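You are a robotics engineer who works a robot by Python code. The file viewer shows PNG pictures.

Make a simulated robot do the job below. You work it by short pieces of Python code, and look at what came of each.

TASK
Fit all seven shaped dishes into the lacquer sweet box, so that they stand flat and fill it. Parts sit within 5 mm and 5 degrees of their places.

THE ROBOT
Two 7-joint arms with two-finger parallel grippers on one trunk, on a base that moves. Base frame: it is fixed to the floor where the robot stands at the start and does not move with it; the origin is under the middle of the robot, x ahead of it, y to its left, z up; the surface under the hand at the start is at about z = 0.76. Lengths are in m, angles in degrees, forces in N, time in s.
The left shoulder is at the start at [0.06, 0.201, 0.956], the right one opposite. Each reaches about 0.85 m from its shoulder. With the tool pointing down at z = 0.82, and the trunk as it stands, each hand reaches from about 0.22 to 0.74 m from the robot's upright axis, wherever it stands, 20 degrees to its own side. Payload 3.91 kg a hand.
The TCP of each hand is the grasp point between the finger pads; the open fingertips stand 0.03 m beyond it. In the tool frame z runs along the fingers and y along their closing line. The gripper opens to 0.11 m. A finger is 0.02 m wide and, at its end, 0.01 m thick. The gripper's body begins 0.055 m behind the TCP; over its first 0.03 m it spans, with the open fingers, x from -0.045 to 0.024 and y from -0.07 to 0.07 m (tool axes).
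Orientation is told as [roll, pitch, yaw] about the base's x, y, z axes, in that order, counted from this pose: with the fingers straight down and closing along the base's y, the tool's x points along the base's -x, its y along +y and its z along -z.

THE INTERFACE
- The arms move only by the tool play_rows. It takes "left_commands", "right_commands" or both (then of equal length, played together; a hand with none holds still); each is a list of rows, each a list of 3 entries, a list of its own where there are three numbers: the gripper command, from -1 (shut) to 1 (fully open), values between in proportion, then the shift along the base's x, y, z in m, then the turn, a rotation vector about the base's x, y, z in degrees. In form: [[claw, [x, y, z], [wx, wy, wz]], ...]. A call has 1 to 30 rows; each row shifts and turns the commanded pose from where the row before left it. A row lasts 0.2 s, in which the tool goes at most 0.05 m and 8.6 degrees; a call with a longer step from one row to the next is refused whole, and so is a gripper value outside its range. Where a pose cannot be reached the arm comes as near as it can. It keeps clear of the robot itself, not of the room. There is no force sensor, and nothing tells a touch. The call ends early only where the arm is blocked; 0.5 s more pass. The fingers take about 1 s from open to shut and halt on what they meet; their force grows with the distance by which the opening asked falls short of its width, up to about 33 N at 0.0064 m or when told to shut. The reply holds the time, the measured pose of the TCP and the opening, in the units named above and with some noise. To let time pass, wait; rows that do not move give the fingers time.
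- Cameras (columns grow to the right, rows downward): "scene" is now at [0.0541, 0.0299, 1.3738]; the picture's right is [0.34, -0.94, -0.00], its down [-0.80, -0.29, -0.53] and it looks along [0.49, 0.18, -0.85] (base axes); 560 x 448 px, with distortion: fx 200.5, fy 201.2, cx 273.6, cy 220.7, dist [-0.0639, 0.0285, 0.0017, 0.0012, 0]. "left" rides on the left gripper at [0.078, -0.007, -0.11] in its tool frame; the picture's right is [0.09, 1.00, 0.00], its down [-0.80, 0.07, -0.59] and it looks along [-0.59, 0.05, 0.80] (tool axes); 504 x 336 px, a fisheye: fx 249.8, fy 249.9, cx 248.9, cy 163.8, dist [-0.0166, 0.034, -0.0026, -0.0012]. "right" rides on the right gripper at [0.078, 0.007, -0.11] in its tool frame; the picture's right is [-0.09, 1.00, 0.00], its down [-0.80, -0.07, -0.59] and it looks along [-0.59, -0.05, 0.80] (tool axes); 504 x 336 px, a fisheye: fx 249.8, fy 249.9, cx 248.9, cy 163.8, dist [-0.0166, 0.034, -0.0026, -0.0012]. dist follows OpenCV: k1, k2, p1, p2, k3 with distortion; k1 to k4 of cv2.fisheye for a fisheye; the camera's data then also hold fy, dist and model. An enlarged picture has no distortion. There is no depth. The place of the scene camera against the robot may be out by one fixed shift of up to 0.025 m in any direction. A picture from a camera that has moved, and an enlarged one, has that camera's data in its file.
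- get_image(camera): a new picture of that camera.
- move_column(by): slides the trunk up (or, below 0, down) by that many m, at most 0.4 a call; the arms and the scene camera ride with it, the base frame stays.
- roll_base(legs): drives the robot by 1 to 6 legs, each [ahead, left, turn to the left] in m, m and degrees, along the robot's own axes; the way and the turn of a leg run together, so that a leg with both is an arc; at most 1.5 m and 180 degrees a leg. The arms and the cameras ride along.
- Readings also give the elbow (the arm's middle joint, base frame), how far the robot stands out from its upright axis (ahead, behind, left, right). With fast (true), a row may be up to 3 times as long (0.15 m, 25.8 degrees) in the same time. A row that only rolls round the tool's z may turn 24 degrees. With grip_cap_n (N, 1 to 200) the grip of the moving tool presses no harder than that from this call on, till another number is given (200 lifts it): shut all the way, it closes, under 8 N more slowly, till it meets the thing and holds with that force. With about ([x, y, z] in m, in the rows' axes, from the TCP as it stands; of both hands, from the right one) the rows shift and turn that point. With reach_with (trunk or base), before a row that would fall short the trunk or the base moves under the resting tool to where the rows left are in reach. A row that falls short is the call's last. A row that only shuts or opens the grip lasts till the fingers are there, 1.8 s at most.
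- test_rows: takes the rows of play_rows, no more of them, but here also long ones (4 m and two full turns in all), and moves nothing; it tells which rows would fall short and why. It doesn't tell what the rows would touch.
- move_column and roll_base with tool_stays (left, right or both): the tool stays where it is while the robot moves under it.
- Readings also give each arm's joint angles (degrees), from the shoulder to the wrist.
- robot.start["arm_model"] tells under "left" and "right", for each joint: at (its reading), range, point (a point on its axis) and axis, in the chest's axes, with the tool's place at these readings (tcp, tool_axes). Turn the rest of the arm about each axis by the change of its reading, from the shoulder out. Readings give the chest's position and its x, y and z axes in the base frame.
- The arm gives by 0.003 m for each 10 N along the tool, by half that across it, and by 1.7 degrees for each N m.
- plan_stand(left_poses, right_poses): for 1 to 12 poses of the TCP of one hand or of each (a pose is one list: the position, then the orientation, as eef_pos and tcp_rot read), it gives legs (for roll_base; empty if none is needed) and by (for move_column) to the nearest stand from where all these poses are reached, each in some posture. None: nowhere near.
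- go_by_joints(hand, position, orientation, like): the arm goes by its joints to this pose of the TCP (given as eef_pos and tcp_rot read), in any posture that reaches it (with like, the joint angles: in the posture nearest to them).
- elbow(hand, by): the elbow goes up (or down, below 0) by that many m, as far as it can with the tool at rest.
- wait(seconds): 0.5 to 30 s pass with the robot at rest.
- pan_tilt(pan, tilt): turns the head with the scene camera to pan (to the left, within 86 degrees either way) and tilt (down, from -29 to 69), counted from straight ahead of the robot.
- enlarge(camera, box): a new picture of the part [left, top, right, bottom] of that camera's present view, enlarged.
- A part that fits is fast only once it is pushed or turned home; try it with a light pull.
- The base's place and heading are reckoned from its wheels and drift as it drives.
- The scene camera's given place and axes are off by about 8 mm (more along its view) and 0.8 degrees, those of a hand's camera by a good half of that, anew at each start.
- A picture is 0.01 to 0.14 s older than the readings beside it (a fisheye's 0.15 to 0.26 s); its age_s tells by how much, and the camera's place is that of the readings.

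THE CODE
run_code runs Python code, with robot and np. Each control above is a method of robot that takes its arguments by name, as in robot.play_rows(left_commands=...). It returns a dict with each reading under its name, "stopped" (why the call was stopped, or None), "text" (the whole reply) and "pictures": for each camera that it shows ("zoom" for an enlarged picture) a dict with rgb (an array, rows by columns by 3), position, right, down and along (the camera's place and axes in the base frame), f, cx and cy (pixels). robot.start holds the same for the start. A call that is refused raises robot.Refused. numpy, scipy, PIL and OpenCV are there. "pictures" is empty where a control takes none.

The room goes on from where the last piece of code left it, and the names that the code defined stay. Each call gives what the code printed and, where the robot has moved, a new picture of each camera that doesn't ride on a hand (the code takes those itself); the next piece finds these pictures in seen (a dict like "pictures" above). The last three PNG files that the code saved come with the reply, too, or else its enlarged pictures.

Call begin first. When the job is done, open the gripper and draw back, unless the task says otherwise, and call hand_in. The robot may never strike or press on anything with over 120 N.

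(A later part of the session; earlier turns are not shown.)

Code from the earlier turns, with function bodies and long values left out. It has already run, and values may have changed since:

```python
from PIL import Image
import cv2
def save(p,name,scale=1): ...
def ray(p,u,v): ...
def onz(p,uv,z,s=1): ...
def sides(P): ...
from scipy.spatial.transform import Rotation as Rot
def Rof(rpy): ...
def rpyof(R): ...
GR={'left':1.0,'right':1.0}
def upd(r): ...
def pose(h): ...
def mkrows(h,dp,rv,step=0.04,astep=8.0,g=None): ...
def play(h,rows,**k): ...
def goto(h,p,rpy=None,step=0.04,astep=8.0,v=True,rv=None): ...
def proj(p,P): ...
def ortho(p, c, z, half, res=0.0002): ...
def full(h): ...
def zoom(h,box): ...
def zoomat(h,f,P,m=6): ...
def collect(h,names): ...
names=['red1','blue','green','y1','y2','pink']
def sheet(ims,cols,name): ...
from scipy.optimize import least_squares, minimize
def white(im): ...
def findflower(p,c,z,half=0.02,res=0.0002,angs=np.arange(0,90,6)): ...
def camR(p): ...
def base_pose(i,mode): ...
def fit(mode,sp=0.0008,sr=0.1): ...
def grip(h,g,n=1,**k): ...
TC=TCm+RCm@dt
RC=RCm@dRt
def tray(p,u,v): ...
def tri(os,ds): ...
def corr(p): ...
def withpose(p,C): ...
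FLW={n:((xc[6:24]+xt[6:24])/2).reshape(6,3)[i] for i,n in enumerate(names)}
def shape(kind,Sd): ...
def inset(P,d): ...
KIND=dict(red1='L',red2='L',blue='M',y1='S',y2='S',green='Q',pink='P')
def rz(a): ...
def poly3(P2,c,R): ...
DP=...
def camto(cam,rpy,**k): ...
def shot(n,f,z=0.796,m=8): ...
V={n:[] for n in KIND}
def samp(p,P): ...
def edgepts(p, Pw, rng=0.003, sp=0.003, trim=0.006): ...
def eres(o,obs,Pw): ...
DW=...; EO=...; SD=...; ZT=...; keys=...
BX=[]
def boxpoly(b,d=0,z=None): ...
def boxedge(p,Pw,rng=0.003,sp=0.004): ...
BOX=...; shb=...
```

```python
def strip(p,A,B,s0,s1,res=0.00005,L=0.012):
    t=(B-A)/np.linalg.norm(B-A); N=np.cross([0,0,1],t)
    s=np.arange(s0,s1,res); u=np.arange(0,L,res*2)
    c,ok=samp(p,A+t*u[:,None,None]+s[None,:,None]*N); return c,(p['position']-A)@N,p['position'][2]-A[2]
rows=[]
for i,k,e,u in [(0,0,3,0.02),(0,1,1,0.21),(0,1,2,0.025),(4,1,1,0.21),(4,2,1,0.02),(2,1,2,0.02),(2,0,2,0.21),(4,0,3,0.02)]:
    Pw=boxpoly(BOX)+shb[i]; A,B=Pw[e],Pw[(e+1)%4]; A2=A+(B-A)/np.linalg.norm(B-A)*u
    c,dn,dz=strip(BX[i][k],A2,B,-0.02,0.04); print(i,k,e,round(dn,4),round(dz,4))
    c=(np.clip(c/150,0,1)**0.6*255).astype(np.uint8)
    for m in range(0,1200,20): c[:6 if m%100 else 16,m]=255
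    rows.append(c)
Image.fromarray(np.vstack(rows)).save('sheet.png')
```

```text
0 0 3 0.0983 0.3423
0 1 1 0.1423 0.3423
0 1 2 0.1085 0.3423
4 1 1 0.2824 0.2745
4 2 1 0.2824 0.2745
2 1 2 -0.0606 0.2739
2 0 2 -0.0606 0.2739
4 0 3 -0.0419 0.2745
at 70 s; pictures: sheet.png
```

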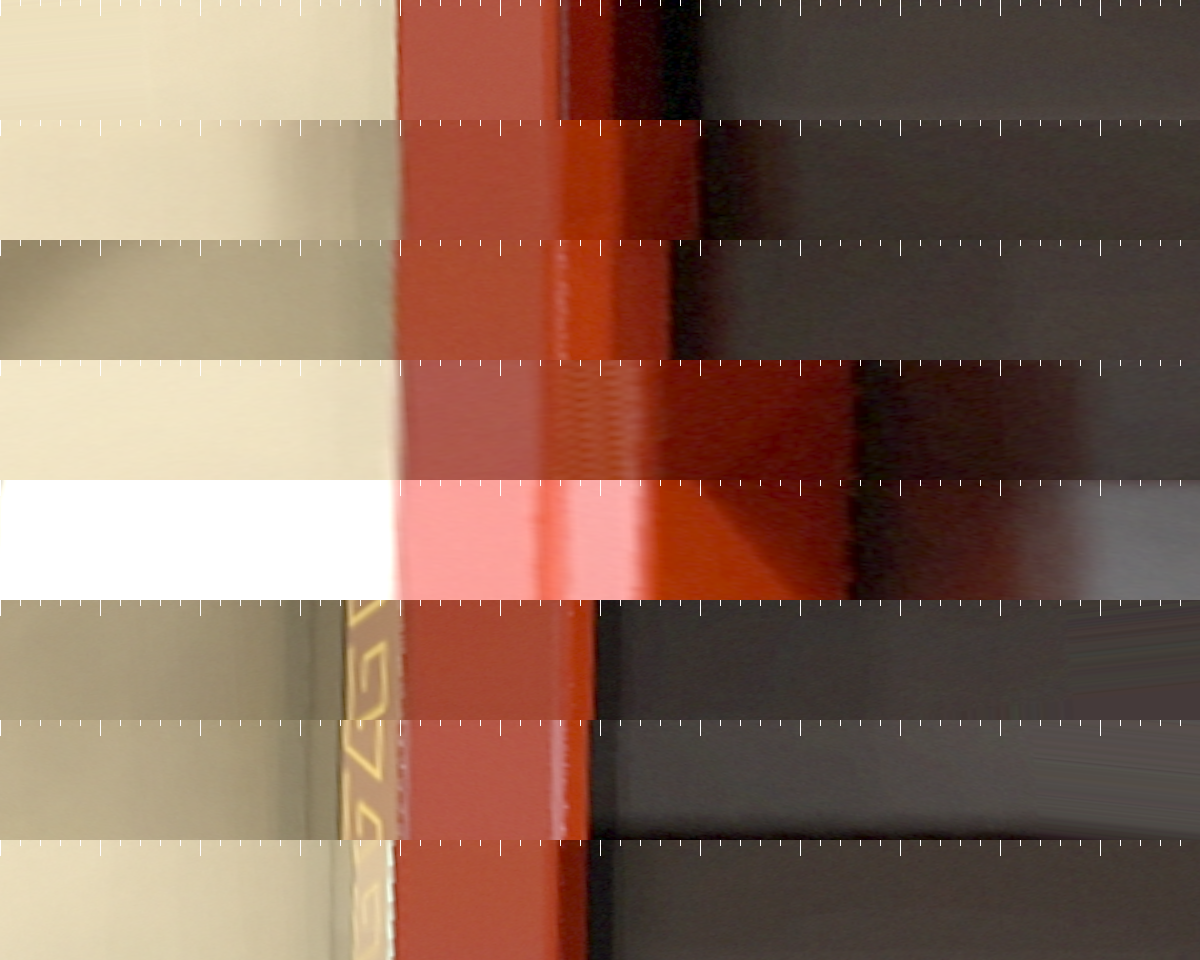

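```python
for n in DP: DP[n][2]-=0.68
rows=[]
for n,i,e in [('green',0,0),('green',0,1),('green',0,2),('green',0,3),('blue',0,2),('blue',1,2),('pink',1,0),('pink',1,2),('y1',0,2),('red1',1,2)]:
    p=V[n][i]; x,y,a=DP[n]; P0=inset(shape(KIND[n],SD),DW)
    o=least_squares(lambda q: eres(p['position'],EO[(n,i)],poly3(P0,[q[0],q[1],ZT],rz(a)))/0.0002,[x,y],loss='soft_l1',x_scale=1e-3)
    Pw=poly3(P0,[*o.x,ZT],rz(a)); A,B=Pw[e],Pw[(e+1)%len(Pw)]
    c,dn,dz=strip(p,(A+B)/2,B,-0.03,0.03,L=0.01); print(n,i,e,round(dn,4),round(dz,4),round(dn/dz,3))
    c=(np.clip(c/190,0,1)**0.7*255).astype(np.uint8)
    for m in range(0,1200,20): c[:6 if m%100 else 16,m]=[0,255,255] if m!=600 else [255,0,255]
    rows.append(c[:100,:1200])
Image.fromarray(np.vstack(rows)).save('sheet.png')
```

```text
green 0 0 -0.0236 0.2618 -0.09
green 0 1 0.0406 0.2618 0.155
green 0 2 0.0959 0.2618 0.366
green 0 3 0.0317 0.2618 0.121
blue 0 2 -0.0185 0.2819 -0.066
blue 1 2 0.1112 0.232 0.479
pink 1 0 -0.1102 0.233 -0.473
pink 1 2 0.1595 0.233 0.684
y1 0 2 0.0174 0.2618 0.066
red1 1 2 -0.1394 0.232 -0.601
at 70 s; pictures: sheet.png
```

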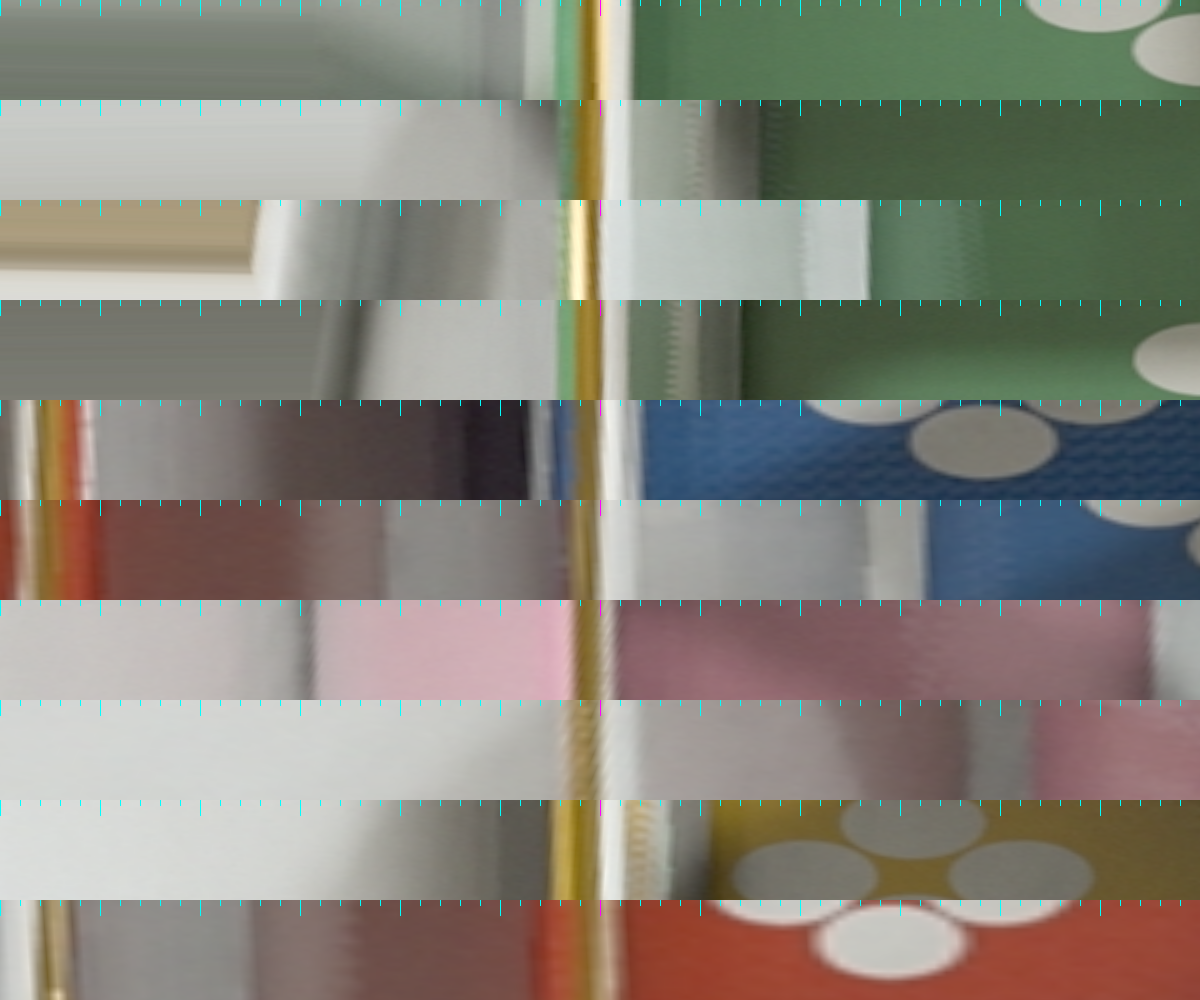

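```python
goto('right',[0.22,-0.50,1.06],[0,0,0])
def test(h,p,rpy):
    p0,Rc=pose(h); rv=Rot.from_matrix(Rof(rpy)@Rc.T).as_rotvec(degrees=True)
    return robot.test_rows(**{h+'_commands':[[GR[h],list(map(float,np.array(p)-p0)),list(map(float,rv))]]})['text']
print(test('left',[0.68,0.335,0.81],[0,0,70]))
print(test('left',[0.68,0.335,0.81],[0,0,-110]))
print(test('left',[0.68,0.335,0.90],[0,0,70]))
def boxshots(f):
    fc=corr(f); Pw=boxpoly(BOX); d={'all':corr(zoomat('left',fc,Pw,3))}
    for k in range(4):
        for j,t in enumerate((0.25,0.75)):
            c=Pw[k]*(1-t)+Pw[(k+1)%4]*t; uv=proj(fc,[c])[0]
            if 5<uv[1]<185 and 5<uv[0]<499: d[(k,j)]=corr(zoomat('left',fc,[c],40))
    return d
for cam,rpy in [([0.38,0.06,1.08],[0,-8,-90]),([0.38,-0.10,1.04],[0,25,-90]),([0.50,-0.11,1.10],[0,5,-179]),([0.38,-0.11,1.05],[0,25,-179]),([0.38,-0.11,1.05],[0,22,0]),([0.38,-0.25,1.10],[0,0,85])]:
    if rpy==[0,22,0]: goto('left',[0.36,-0.11,0.98],[0,10,-90],v=False)
    camto(cam,rpy); BX.append(boxshots(full('left')))
sheet([ortho(d['all'],BOX,BOX[4],0.14,0.00056) for d in BX[5:]],3,'sheet.png')
```

```text
right [0.2174, -0.5004, 1.0615] [0.2, 0.0, 0.1] 0.1101 [3.5, -15.2, -31.5, 90.3, -24.0, 90.6, -37.9] t 71.4
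every row is in reach
every row is in reach
every row is in reach
left [0.3891, -0.0358, 0.9749] [-0.1, -7.9, -90.0] 0.11 [-9.7, 34.3, 43.0, 93.0, -31.7, 73.5, -28.1] t 74.3
left [0.3882, -0.1244, 0.8992] [-0.1, 25.1, -90.1] 0.11 [-38.1, 62.8, 28.1, 67.6, -44.5, 99.4, -17.2] t 76.3
left [0.4307, -0.1199, 0.9778] [0.4, 5.2, -179.3] 0.11 [-19.8, 54.4, 52.3, 72.6, -53.4, 89.8, -106.5] t 79.6
left [0.3573, -0.1189, 0.9084] [0.0, 24.9, -179.1] 0.11 [-25.8, 48.8, 47.0, 102.8, -70.4, 73.8, -76.7] t 81.3
left [0.4115, -0.1013, 0.9105] [-0.1, 22.2, -0.3] 0.11 [-28.3, 55.9, 18.6, 66.9, -13.9, 89.2, 50.7] t 87.6
left [0.3755, -0.1691, 0.9843] [0.0, -0.1, 85.4] 0.11 [-55.4, 47.6, -3.4, 68.0, -9.6, 80.6, 141.0] t 91.0
at 92 s; pictures: scene, sheet.png
```

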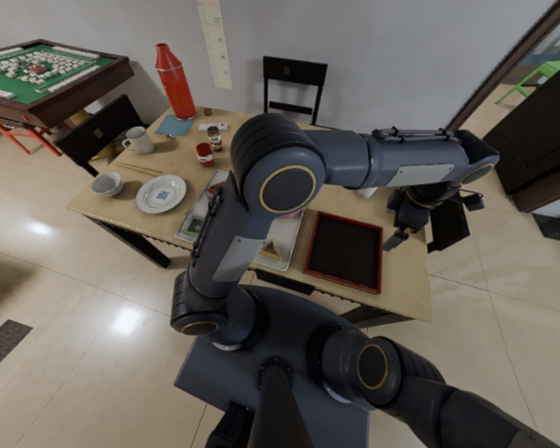

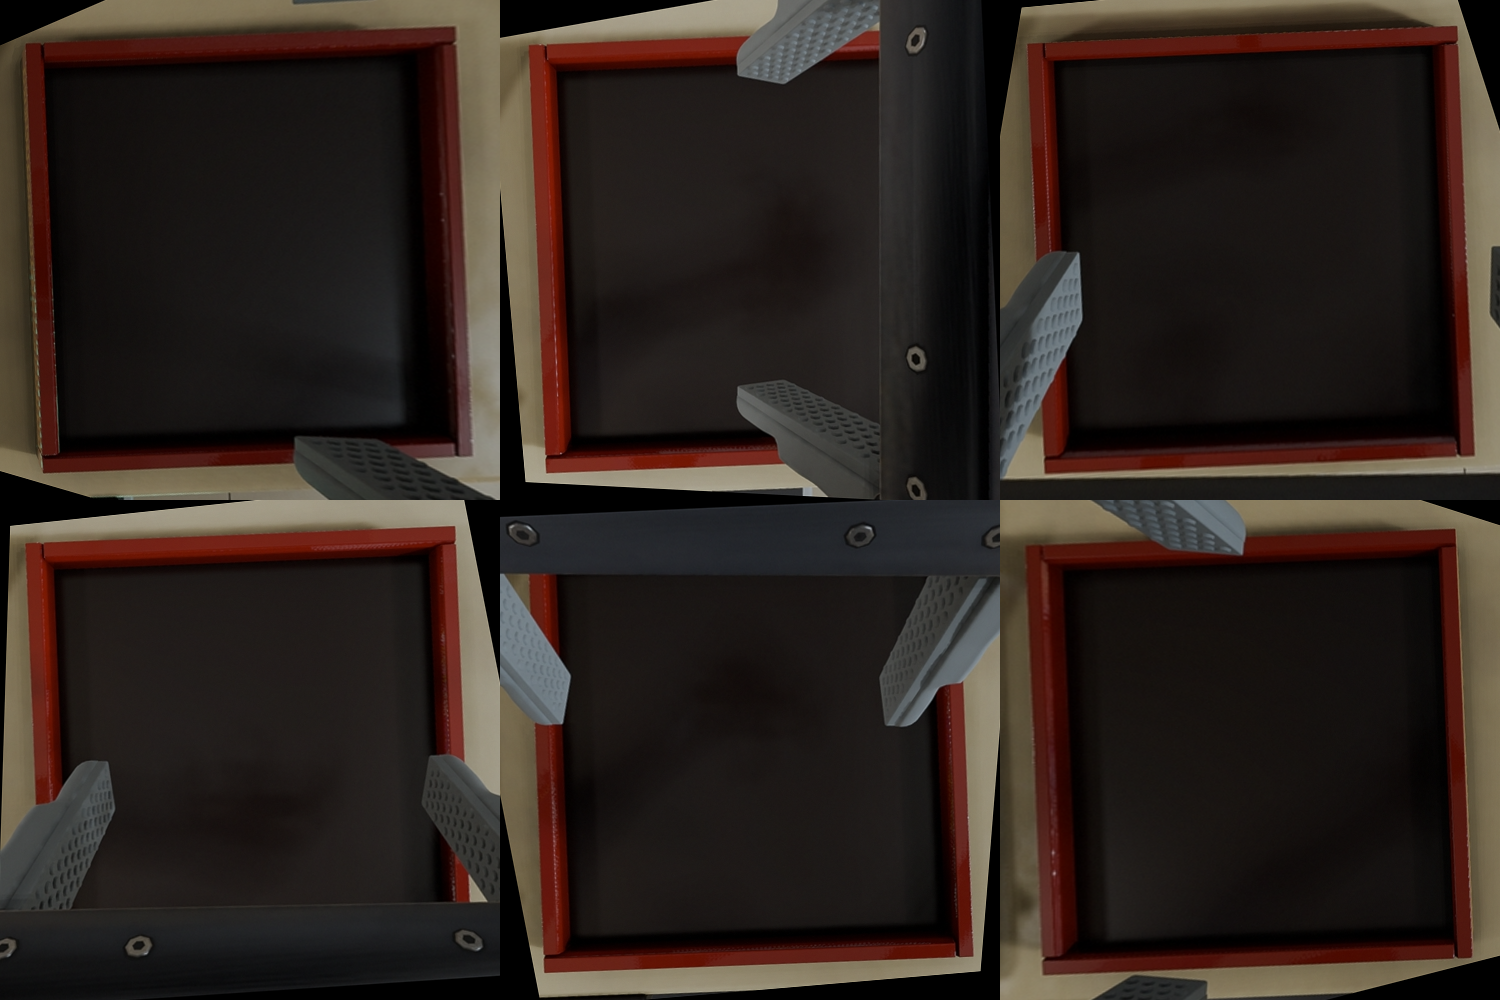

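```python
shb=np.zeros((len(BX),3))
for rng in [0.004,0.002]:
    EB=[sum([boxedge(p,boxpoly(BOX)+shb[i],rng) for p in d.values()],[]) for i,d in enumerate(BX)]
    def res(x):
        b=x[:5]*[1,1,1e3,1,1]; s=x[5:].reshape(-1,3)
        return np.r_[np.concatenate([eres(BX[i]['all']['position'],EB[i],boxpoly(b)+s[i])/0.0002 for i in range(len(BX))]),x[5:]/0.0005]
    o=least_squares(res,np.r_[BOX/[1,1,1e3,1,1],shb.ravel()],loss='soft_l1',x_scale=1e-3,f_scale=2)
    BOX=o.x[:5]*[1,1,1e3,1,1]; shb=o.x[5:].reshape(-1,3); print(BOX,np.median(abs(o.fun))*.2,[len(e) for e in EB])
print((shb*1e3).round(1).tolist(), np.sqrt(np.diag(np.linalg.inv(o.jac.T@o.jac)))[:5]*1e3)
goto('left',[0.40,0.10,1.0],[0,0,60],v=False)
for cam,rpy,ns in [([0.46,0.18,1.05],[0,-3,90],['red1','blue']),([0.57,0.36,1.07],[0,0,160],['red1','blue']),([0.46,0.36,1.05],[0,20,90],['red1','blue']),([0.45,0.50,1.09],[0,0,-90],['red1','blue'])]:
    if rpy[2]==-90: goto('left',[0.45,0.38,1.0],[0,0,0],v=False)
    camto(cam,rpy); f=full('left')
    for n in ns: V[n].append(shot(n,f))
sheet([cv2.resize(v['rgb'],(378,378),interpolation=cv2.INTER_AREA) for n in ['red1','blue'] for v in V[n][2:]],4,'sheet2.png')
```

```text
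[ 0.382  -0.1106  2.299   0.2396  0.7867] 0.07994515048284068 [272, 260, 70, 459, 155, 231, 212, 378, 204, 192, 306]
[ 0.382  -0.1106  2.3005  0.2398  0.7865] 0.07704894373397608 [268, 258, 69, 453, 149, 236, 211, 377, 203, 189, 304]
[[-0.1, -0.4, 0.8], [-0.4, -0.1, -1.1], [0.6, 0.0, 0.3], [0.1, 0.7, -0.2], [-0.3, 0.1, -0.2], [0.3, 0.9, 0.4], [-0.2, -1.0, -0.6], [0.6, -0.7, 0.5], [0.4, 0.5, 0.1], [-0.0, -0.3, -0.3], [-1.0, 0.3, 0.1]] [0.1727 0.1867 0.0043 0.4391 0.5601]
left [0.4542, 0.263, 0.9377] [0.3, -3.1, 89.9] 0.11 [-16.1, 19.5, -17.6, 95.2, -18.8, 67.1, 96.8] t 95.8
left [0.4906, 0.3801, 0.9529] [-0.2, -0.2, 160.2] 0.11 [-8.8, 26.4, -32.3, 77.4, -5.7, 73.1, 141.7] t 98.7
left [0.4515, 0.3946, 0.9114] [-0.3, 20.2, 89.9] 0.11 [15.8, 24.2, -15.7, 81.3, 6.9, 75.2, 58.0] t 101.7
left [0.4584, 0.4191, 0.9728] [0.0, 0.1, -89.9] 0.11 [22.6, 18.6, 6.4, 78.3, -21.8, 78.0, -102.8] t 107.8
at 108 s; pictures: scene, sheet2.png
```

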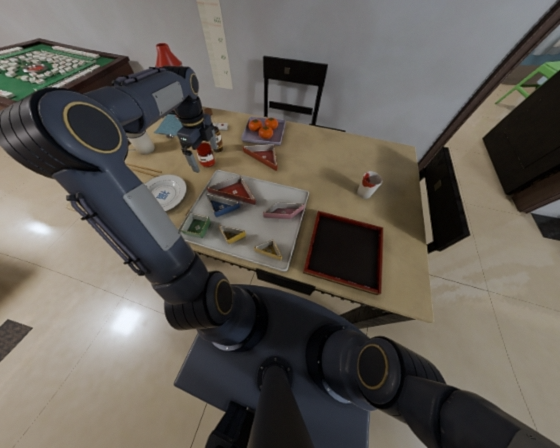

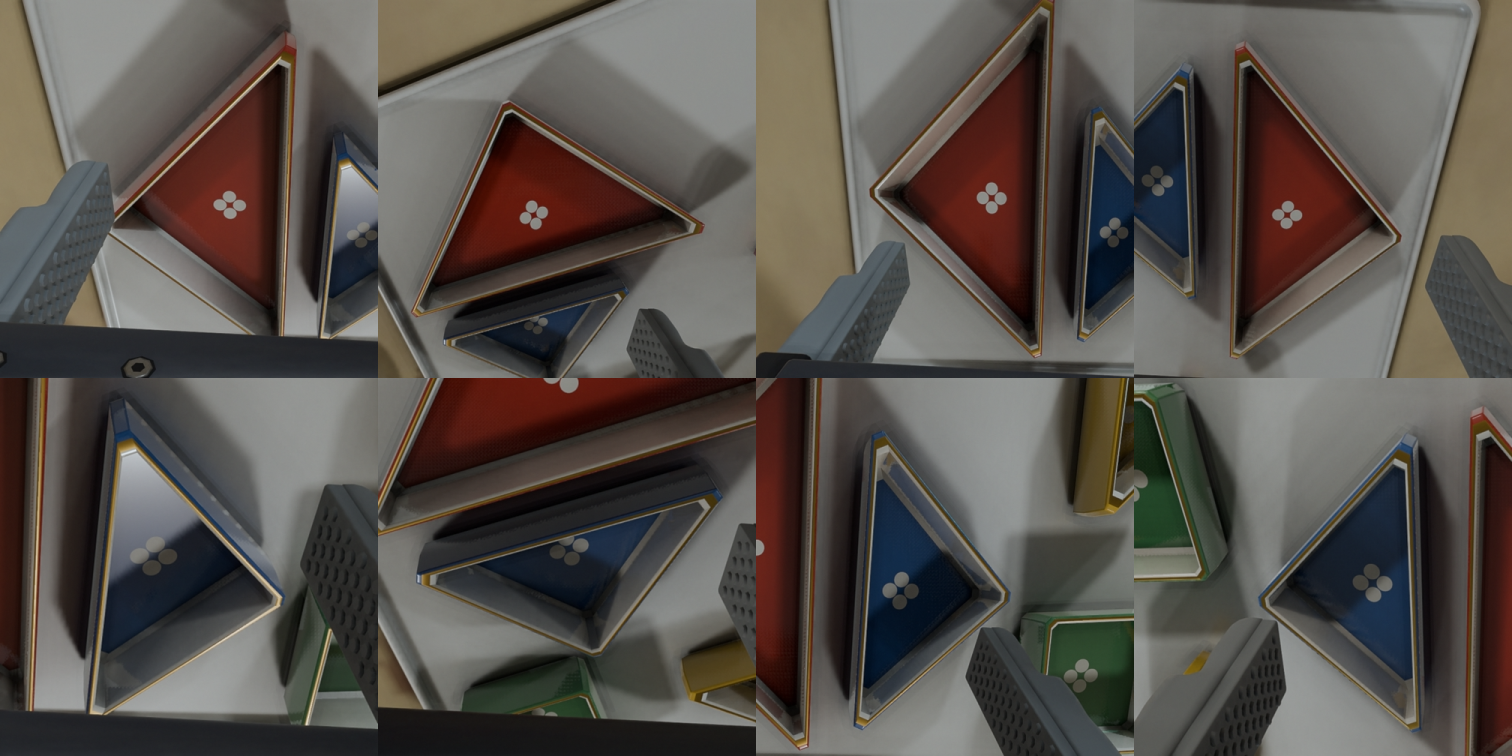

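```python
keys=[(n,i) for n in V for i in range(len(V[n]))]
vid={}; 
for k in keys: vid.setdefault(tuple(V[k[0]][k[1]]['tp']),len(vid))
kv={k:vid[tuple(V[k[0]][k[1]]['tp'])] for k in keys}
shv=np.zeros((len(vid),3))
for rng in [0.003,0.0015]:
    def W2(n,dp,Sd,dw,z,s): return poly3(inset(shape(KIND[n],Sd),dw),[dp[0],dp[1],z],rz(dp[2]))+s
    EO={k:edgepts(V[k[0]][k[1]],W2(k[0],DP[k[0]],SD,DW,ZT,shv[kv[k]]),rng) for k in keys}
    def res(x):
        D=x[3:21].reshape(6,3)*[1,1,1e3]; s=x[21:].reshape(-1,3)
        return np.r_[np.concatenate([eres(V[k[0]][k[1]]['position'],EO[k],W2(k[0],D[names.index(k[0])],*x[:3],s[kv[k]]))/0.0003 for k in keys]),x[21:]/0.0005]
    o=least_squares(res,np.r_[SD,DW,ZT,(np.array([DP[n] for n in names])/[1,1,1e3]).ravel(),shv.ravel()],loss='soft_l1',x_scale=1e-3,f_scale=1.5)
    SD,DW,ZT=o.x[:3]; shv=o.x[21:].reshape(-1,3)
    for j,n in enumerate(names): DP[n]=list(o.x[3+3*j:6+3*j]*[1,1,1e3])
    print(SD,DW,ZT,np.median(abs(o.fun))*.3,np.sqrt(np.diag(np.linalg.inv(o.jac.T@o.jac)))[:3]*1e3)
print((shv*1e3).round(1).tolist())
for n in names: print(n,np.array(DP[n]),FLW[n])
```

```text
0.22037468419827522 0.0029825343721213027 0.7987697241171071 0.036550771178062165 [0.4846 0.043  0.5159]
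0.22045033718745158 0.002986687639522398 0.798717882583013 0.03492366017075581 [0.4836 0.0432 0.5142]
[[-0.2, 0.4, 0.1], [-0.8, 0.1, 0.1], [0.3, -0.5, -0.1], [0.3, 0.3, 0.4], [-0.0, 0.1, -0.1], [0.2, -0.4, -0.2], [-0.0, -0.3, -0.1], [0.0, 0.3, 0.3], [-0.2, 0.1, -0.1], [0.2, -0.1, -0.2]]
red1 [0.4838 0.3537 2.3188] [0.484  0.3542 0.7686]
blue [  0.3981   0.3702 182.2919] [0.3981 0.3707 0.7687]
green [0.2864 0.4104 6.3988] [0.2862 0.4113 0.7687]
y1 [  0.2988   0.2761 186.2908] [0.2987 0.2765 0.7687]
y2 [ 0.2875  0.1309 -0.7667] [0.2875 0.1307 0.7687]
pink [ 0.4537  0.135  16.184 ] [0.4547 0.1355 0.7687]
at 108 s; pictures: none, as the robot has not moved
```

```python
SD=0.2202; DW=0.00297; DO=0.0006; WC=0.0026
BOX[3]=0.24; BOX[4]=0.7863
def rim(n): return inset(shape(KIND[n],SD),DW)
def toolcam(p):
    q=dict(p); q.update(position=TC.copy(),right=RC[:,0],down=RC[:,1],along=RC[:,2],corr=True); return q
TILES=[[20,0,150,60],[130,0,260,60],[240,0,370,60],[350,0,480,60],[20,70,150,200],[130,70,260,200],[240,70,370,200],[350,70,480,200]]
def tiles(sel=None,w=0.6):
    upd(robot.wait(seconds=w))
    return [zoom('left',b) for i,b in enumerate(TILES) if sel is None or i in sel]
def fitdish(n,ps,c,R,rngs=(0.004,0.002,0.001),sig_t=5.0,sig_z=0.01,v=True):
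    # ps share a camera position; returns c,R (dish z up = R[:,2])
    c=np.array(c,float); c0=c.copy(); Rz0=R[:,2].copy(); P2=rim(n); o_=ps[0]['position']
    for rng in rngs:
        ob=sum([edgepts(p,poly3(P2,c,R),rng) for p in ps],[])
        def res(x):
            Rn=Rot.from_rotvec(x[3:]*10).as_matrix()@R
            return np.r_[eres(o_,ob,poly3(P2,c+x[:3],Rn))/0.00015,(Rn[:,2]-Rz0)/np.radians(sig_t),(c+x[:3]-c0)@Rz0/sig_z]
        o=least_squares(res,np.zeros(6),loss='cauchy',f_scale=max(1,rng/0.0008),x_scale=1e-3)
        c=c+o.x[:3]; R=Rot.from_rotvec(o.x[3:]*10).as_matrix()@R
    r=o.fun[:len(ob)]; e=np.array([a for a,b in ob]); inl=abs(r)<2.5
    if v: print(' fit',n,'inliers',[int((inl&(e==j)).sum()) for j in range(len(P2))],'of',len(ob),'med mm',round(float(np.median(abs(r))*.15),3))
    return c,R
def grasp_pose(n,e,dp,zt,flip,depth=0.016,t=0.5):
    Pw=poly3(inset(shape(KIND[n],SD),WC),[dp[0],dp[1],zt],rz(dp[2])); A,B=Pw[e],Pw[(e+1)%len(Pw)]
    p=A*(1-t)+B*t; p[2]=zt-depth+0.03
    return p,np.degrees(np.arctan2(*(B-A)[1::-1]))+flip
def draw(p,polys,name=None,scale=1):
    im=np.ascontiguousarray(p['rgb'].copy())
    if scale!=1: im=cv2.resize(im,None,fx=scale,fy=scale,interpolation=cv2.INTER_CUBIC)
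    for P in polys:
        for i in range(len(P)):
            A,B=P[i],P[(i+1)%len(P)]
            for u in (proj(p,A+(B-A)*np.linspace(0,1,25)[:,None])+0.5)*scale-0.5:
                if abs(u).max()<5000: cv2.circle(im,(int(round(u[0]*16)),int(round(u[1]*16))),16,(0,255,255),-1,cv2.LINE_AA,4)
    if name: Image.fromarray(im).save(name)
    return im
def rel(dp=(0,0,0),rv=(0,0,0),step=0.04,astep=8,v=False,**k):
    r=play('left',mkrows('left',np.array(dp,float),np.array(rv,float),step,astep),**k)
    if v: print(r['left_eef_pos'],r['left_tcp_rot'],r['left_width'])
    return r
def gw(w): return w/0.11*2-1
gp,gy=grasp_pose('red1',2,DP['red1'],ZT,0); print(gp,gy)
GR['left']=gw(0.016)
goto('left',[gp[0],gp[1],0.93],[0,0,gy]); goto('left',gp+[0,0,0.03],[0,0,gy])
T=tiles()
def dish_in_tool(n,T,cw,Rw,**k):
    tp,tR=T[0]['tp'],T[0]['tR']
    return fitdish(n,[toolcam(p) for p in T],tR.T@(np.array(cw)-tp),tR.T@Rw,**k)
c,R=dish_in_tool('red1',T,[*DP['red1'][:2],ZT],rz(DP['red1'][2]))
def wallinfo(n,e,c,R,t=0.5):
    Pw=poly3(inset(shape(KIND[n],SD),WC),c,R); A,B=Pw[e],Pw[(e+1)%len(Pw)]; d=(B-A)*np.sign((B-A)[0])
    m=A*(1-t)+B*t; print(' wall mid in tool mm',(m*1e3).round(2),'dir deg',round(np.degrees(np.arctan2(d[1],d[0])),2),'tilt deg',np.degrees(R[:2,2]).round(2)); return m,np.degrees(np.arctan2(d[1],d[0]))
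wallinfo('red1',2,c,R)
sheet([cv2.resize(draw(toolcam(p),[poly3(rim('red1'),c,R)]),(378,378),interpolation=cv2.INTER_AREA) for p in T],4,'sheet2.png')
```

```text
[0.4497 0.3523 0.8127] -87.68118610558888
left [0.4485, 0.3523, 0.932] [0.1, -0.1, -88.1] 0.0162 [17.6, 17.5, 7.4, 91.4, -23.4, 68.9, -90.6] t 109.6
left [0.4485, 0.3532, 0.8403] [0.0, -0.2, -87.5] 0.0162 [21.7, 25.1, 7.4, 97.9, -27.6, 55.0, -87.1] t 110.7
 fit red1 inliers [29, 69, 105] of 203 med mm 0.017
 wall mid in tool mm [-0.15 -0.29 43.39] dir deg 0.1 tilt deg [ 0.03 -0.01]
at 111 s; pictures: scene, sheet2.png
```

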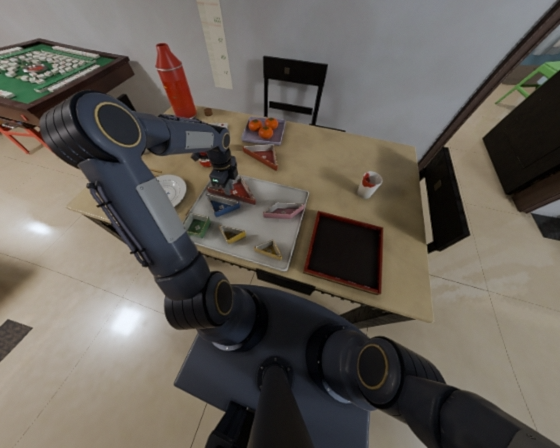

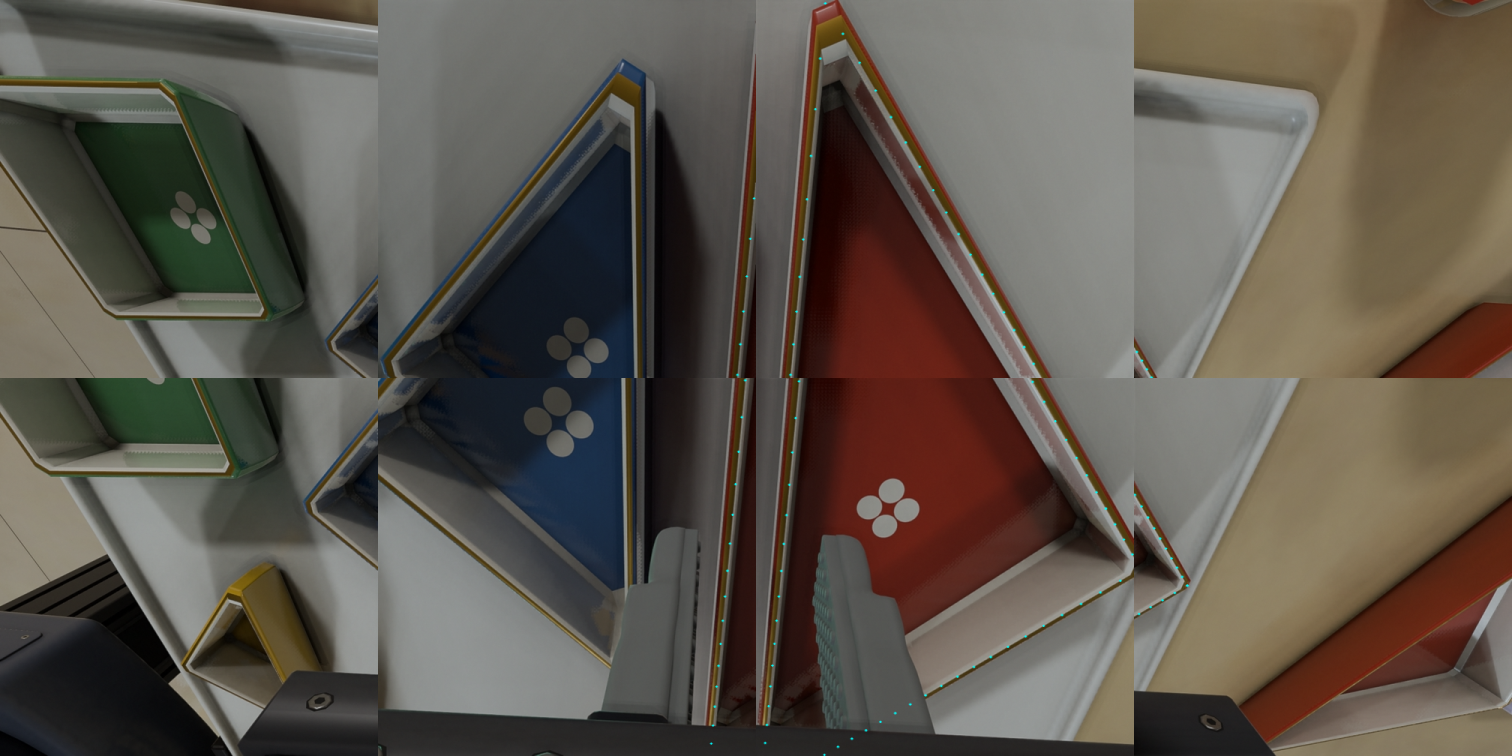

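```python
rel([0,0,-0.0294],step=0.01,v=True)
print(grip('left',-1))
T=tiles([1,2,3,5,6,7]); c1,R1=fitdish('red1',[toolcam(p) for p in T],c-[0,0,0.0294],R); wallinfo('red1',2,c1,R1)
rel([0,0,0.06],step=0.015,v=True)
T=tiles([1,2,3,5,6,7]); c2,R2=fitdish('red1',[toolcam(p) for p in T],c1,R1); wallinfo('red1',2,c2,R2)
sheet([cv2.resize(draw(toolcam(p),[poly3(rim('red1'),c2,R2)]),(378,378),interpolation=cv2.INTER_AREA) for p in T],3,'sheet2.png')
```

```text
[0.4498, 0.3531, 0.8127] [0.0, -0.2, -87.5] 0.0162
0.0031
 fit red1 inliers [23, 65, 34] of 127 med mm 0.014
 wall mid in tool mm [ -6.03  -1.55 -14.05] dir deg -1.32 tilt deg [-15.17  13.23]
[0.4504, 0.3532, 0.874] [-0.1, -0.2, -87.5] 0.0031
Traceback (most recent call last):
  File "code25", line 6, in <module>
    T=tiles([1,2,3,5,6,7]); c2,R2=fitdish('red1',[toolcam(p) for p in T],c1,R1); wallinfo('red1',2,c2,R2)
                                  ~~~~~~~^^^^^^^^^^^^^^^^^^^^^^^^^^^^^^^^^^^^^^
  File "code24", line 19, in fitdish
    o=least_squares(res,np.zeros(6),loss='cauchy',f_scale=max(1,rng/0.0008),x_scale=1e-3)
  File "code24", line 18, in res
    return np.r_[eres(o_,ob,poly3(P2,c+x[:3],Rn))/0.00015,(Rn[:,2]-Rz0)/np.radians(sig_t),(c+x[:3]-c0)@Rz0/sig_z]
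                 ~~~~^^^^^^^^^^^^^^^^^^^^^^^^^^^^
  File "code15", line 30, in eres
    A=Pw[e]; B=Pw[(e+1)%n]; m=np.cross(B-A,D); m/=np.linalg.norm(m,axis=1,keepdims=True)
      ~~^^^
IndexError: arrays used as indices must be of integer (or boolean) type
at 115 s; pictures: scene, 326_zoom.png, 327_zoom.png, 328_zoom.png
```

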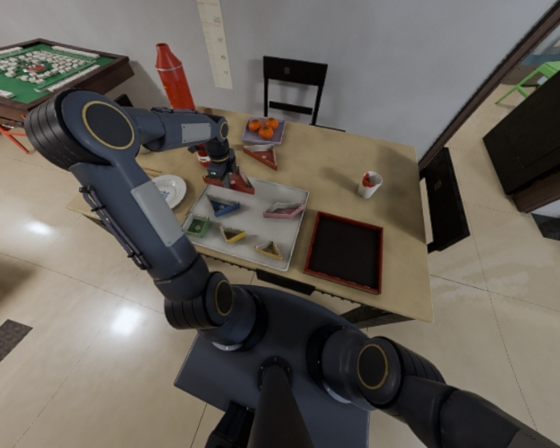

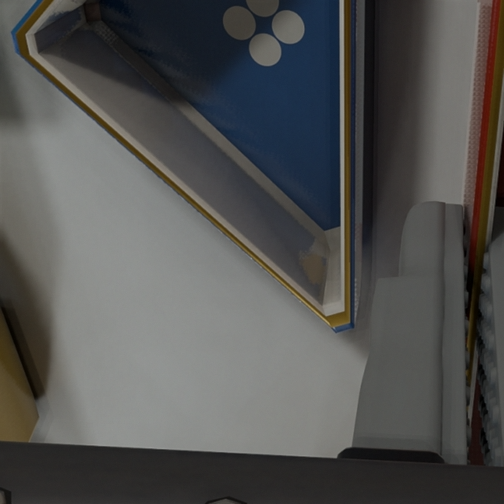

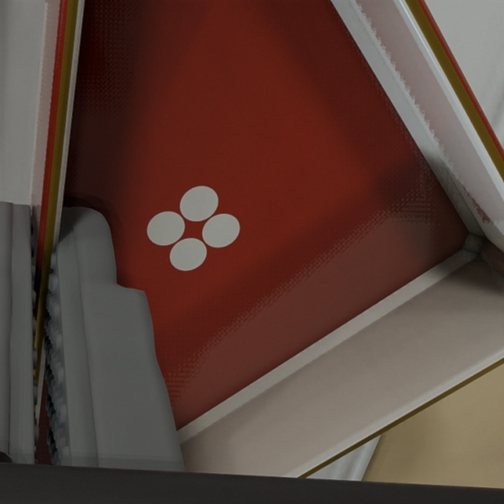

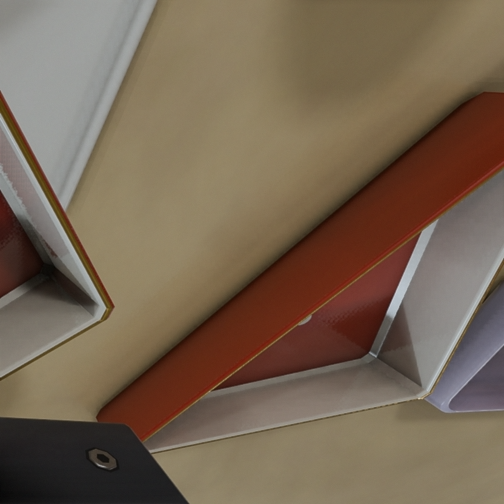

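```python
ce=c-[0,0,0.0294]
sheet([cv2.resize(draw(toolcam(p),[poly3(rim('red1'),ce,R)]),(450,450),interpolation=cv2.INTER_AREA) for p in T],3,'sheet2.png')
s=full('scene'); z=zoomat('scene',s,[[0.48,0.35,0.84]],40); save(z,'z.png',1.5)
```

```text
at 115 s; pictures: sheet2.png, z.png
```

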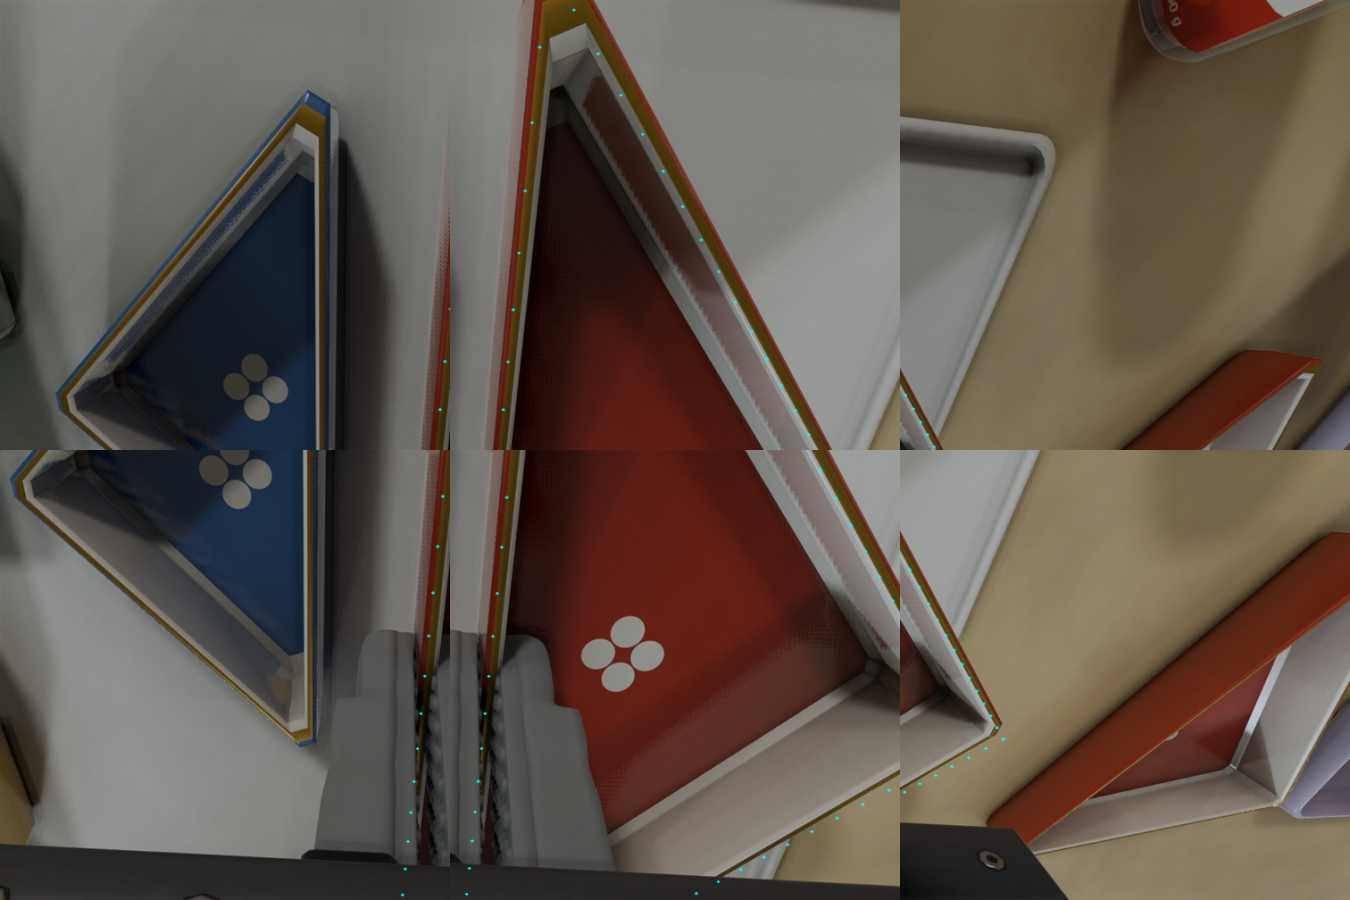

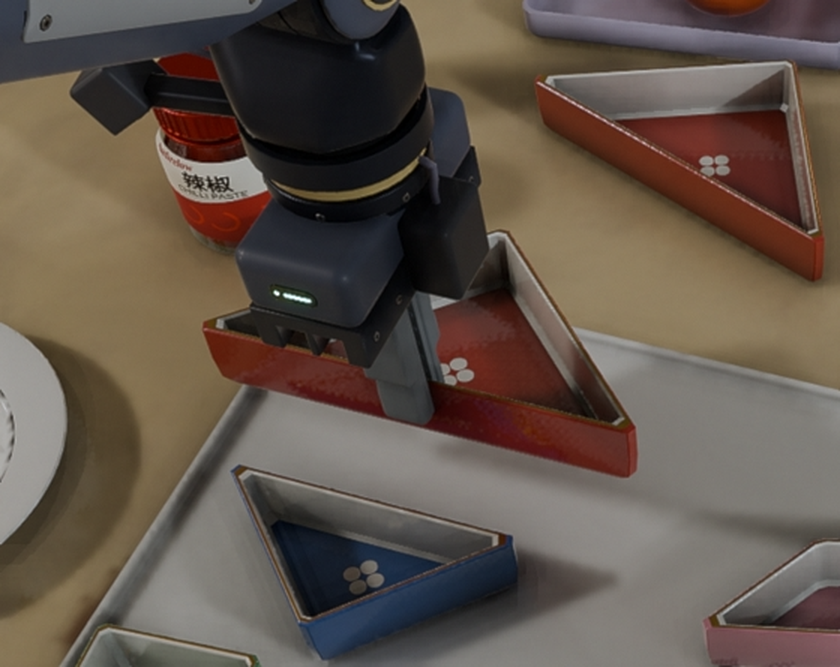

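```python
FD=0.030
def inframe(p,c,R):
    q=dict(p); q.update(position=R.T@(p['position']-c),right=R.T@p['right'],down=R.T@p['down'],along=R.T@p['along']); return q
def flower_ray(ps,c,R,thr=0.7):
    F=c-R[:,2]*FD; best=None
    for p in ps:
        uv=proj(p,poly3(np.array([[.011,0],[0,.011],[-.011,0],[0,-.011]]),F,R)); H,W=p['rgb'].shape[:2]
        m=min(uv.min(),W-uv[:,0].max(),H-uv[:,1].max())
        if m>-15 and (best is None or m>best[0]): best=(m,p)
    if best is None: return None
    s,P,q,e=findflower(inframe(best[1],c,R),[0,0],-FD,half=0.016,angs=[0])
    if s<thr: return None
    d=R@P+c-best[1]['position']; return d/np.linalg.norm(d)
def fitdish(n,ps,c,R,rngs=(0.004,0.002,0.001),sig_t=2.0,sig_z=0.003,v=True,usef=True,thr=0.7):
    c=np.array(c,float); c0=c.copy(); Rz0=R[:,2].copy(); P2=rim(n); o_=ps[0]['position']; fr=None
    for it,rng in enumerate(rngs):
        ob=sum([edgepts(p,poly3(P2,c,R),rng) for p in ps],[])
        if len(ob)<8: print(' too few edges',n,len(ob)); return c,R
        if usef and it<2: fr=flower_ray(ps,c,R,thr)
        k=0.1 if it==0 else 1
        def res(x):
            Rn=Rot.from_rotvec(x[3:]*10).as_matrix()@R; cn=c+x[:3]
            r=eres(o_,ob,poly3(P2,cn,Rn))/0.00015; fs=max(1,rng/0.0008)
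            r=np.sign(r)*fs*np.sqrt(np.log1p((r/fs)**2))
            f=np.cross(cn-Rn[:,2]*FD-o_,fr)/0.00005 if fr is not None else []
            return np.r_[r,f,(Rn[:,2]-Rz0)/np.radians(sig_t*k),(cn-c0)@Rz0/(sig_z*k)]
        o=least_squares(res,np.zeros(6),x_scale=1e-3)
        c=c+o.x[:3]; R=Rot.from_rotvec(o.x[3:]*10).as_matrix()@R
    r=eres(o_,ob,poly3(P2,c,R))*1e3; e=np.array([a for a,b in ob]); inl=abs(r)<0.35
    if v: print(' fit',n,'inliers',[int((inl&(e==j)).sum()) for j in range(len(P2))],'of',len(ob),'med mm',round(float(np.median(abs(r))),3),'flower',None if fr is None else round(float(np.linalg.norm(np.cross(c-R[:,2]*FD-o_,fr))*1e3),2))
    return c,R
c2,R2=fitdish('red1',[toolcam(p) for p in T],ce,R); wallinfo('red1',2,c2,R2)
for FD in (0.029,0.030,0.031):
    a,b=fitdish('red1',[toolcam(p) for p in T],ce,R); wallinfo('red1',2,a,b)
FD=0.030
# check flower depth on the resting views
for n,i in [('red1',1),('red1',2),('red1',3),('blue',2),('blue',5),('pink',1)]:
    p=V[n][i]; cc=np.array([*DP[n][:2],ZT])+shv[kv[(n,i)]]; fr=flower_ray([p],cc,rz(DP[n][2]),0.6)
    if fr is not None:
        o_=p['position']; h=(cc-o_)[:2]; t=h@fr[:2]/(fr[:2]@fr[:2]); X=o_+t*fr; print(n,i,(X-cc)*1e3)
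```

```text
fit red1 inliers [26, 67, 55] of 148 med mm 0.023 flower 0.18
 wall mid in tool mm [-0.63  1.28 13.72] dir deg -0.09 tilt deg [0.19 3.36]
 fit red1 inliers [26, 67, 54] of 149 med mm 0.013 flower 0.18
 wall mid in tool mm [-0.57  1.22 13.88] dir deg -0.07 tilt deg [0.02 3.26]
 fit red1 inliers [26, 67, 55] of 148 med mm 0.023 flower 0.18
 wall mid in tool mm [-0.63  1.28 13.72] dir deg -0.09 tilt deg [0.19 3.36]
 fit red1 inliers [13, 68, 52] of 149 med mm 0.075 flower 0.32
 wall mid in tool mm [ 0.25  1.36 15.11] dir deg 0.2 tilt deg [3.05 2.73]
red1 1 [ -0.0047  -0.158  -29.2215]
red1 2 [ -0.21     0.0243 -29.0239]
red1 3 [ -0.0049   0.0658 -29.5348]
blue 5 [  0.028   -0.011  -29.1227]
pink 1 [ -0.0022  -0.0377 -29.4581]
at 115 s; pictures: none, as the robot has not moved
```

```python
FD=0.0293
a_=0.055
LAY={'red1':(-4/3,0,0),'red2':(0,-4/3,90),'blue':(4/3,4/3,45),'y2':(-1,5/3,-90),'green':(0,1,45),'y1':(2/3,0,180),'pink':(1.5,-0.5,0)}
def target(n,off=(0,0),z=0.8):
    x,y,a=LAY[n]; Rb=rz(BOX[2])
    return np.array([BOX[0],BOX[1],0])+Rb@np.array([x*a_+off[0],y*a_+off[1],0])+[0,0,z],rz(BOX[2]+a)
HOLD={}
def remeasure(n,T,**k):
    HOLD['c'],HOLD['R']=fitdish(n,[toolcam(p) for p in T],HOLD['c'],HOLD['R'],**k); wallinfo(n,HOLD['e'],HOLD['c'],HOLD['R'],HOLD.get('t',0.5))
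HOLD.update(n='red1',c=c2,R=R2,e=2)
def carry(cw,Rw,step=0.025,astep=6,rv=None):
    Rt=Rw@HOLD['R'].T; p=cw-Rt@HOLD['c']
    return goto('left',p,rpyof(Rt),step=step,astep=astep,rv=rv)
carry(*target('red1',z=0.88))
T=tiles(); remeasure('red1',T)
def overview(T,polys,name='sheet2.png'):
    sheet([cv2.resize(draw(p,polys),(378,378),interpolation=cv2.INTER_AREA) for p in T],4,name)
overview([corr(p) for p in T],[boxpoly(BOX)])
```

```text
left [0.2731, -0.1166, 0.8935] [3.2, 0.4, -87.6] 0.0031 [-42.6, 39.8, 23.3, 103.8, -30.9, 60.8, -4.5] t 120.7
 fit red1 inliers [26, 67, 56] of 149 med mm 0.018 flower 0.07
 wall mid in tool mm [-0.61  1.23 13.91] dir deg -0.06 tilt deg [0.09 3.23]
at 121 s; pictures: scene, sheet2.png
```

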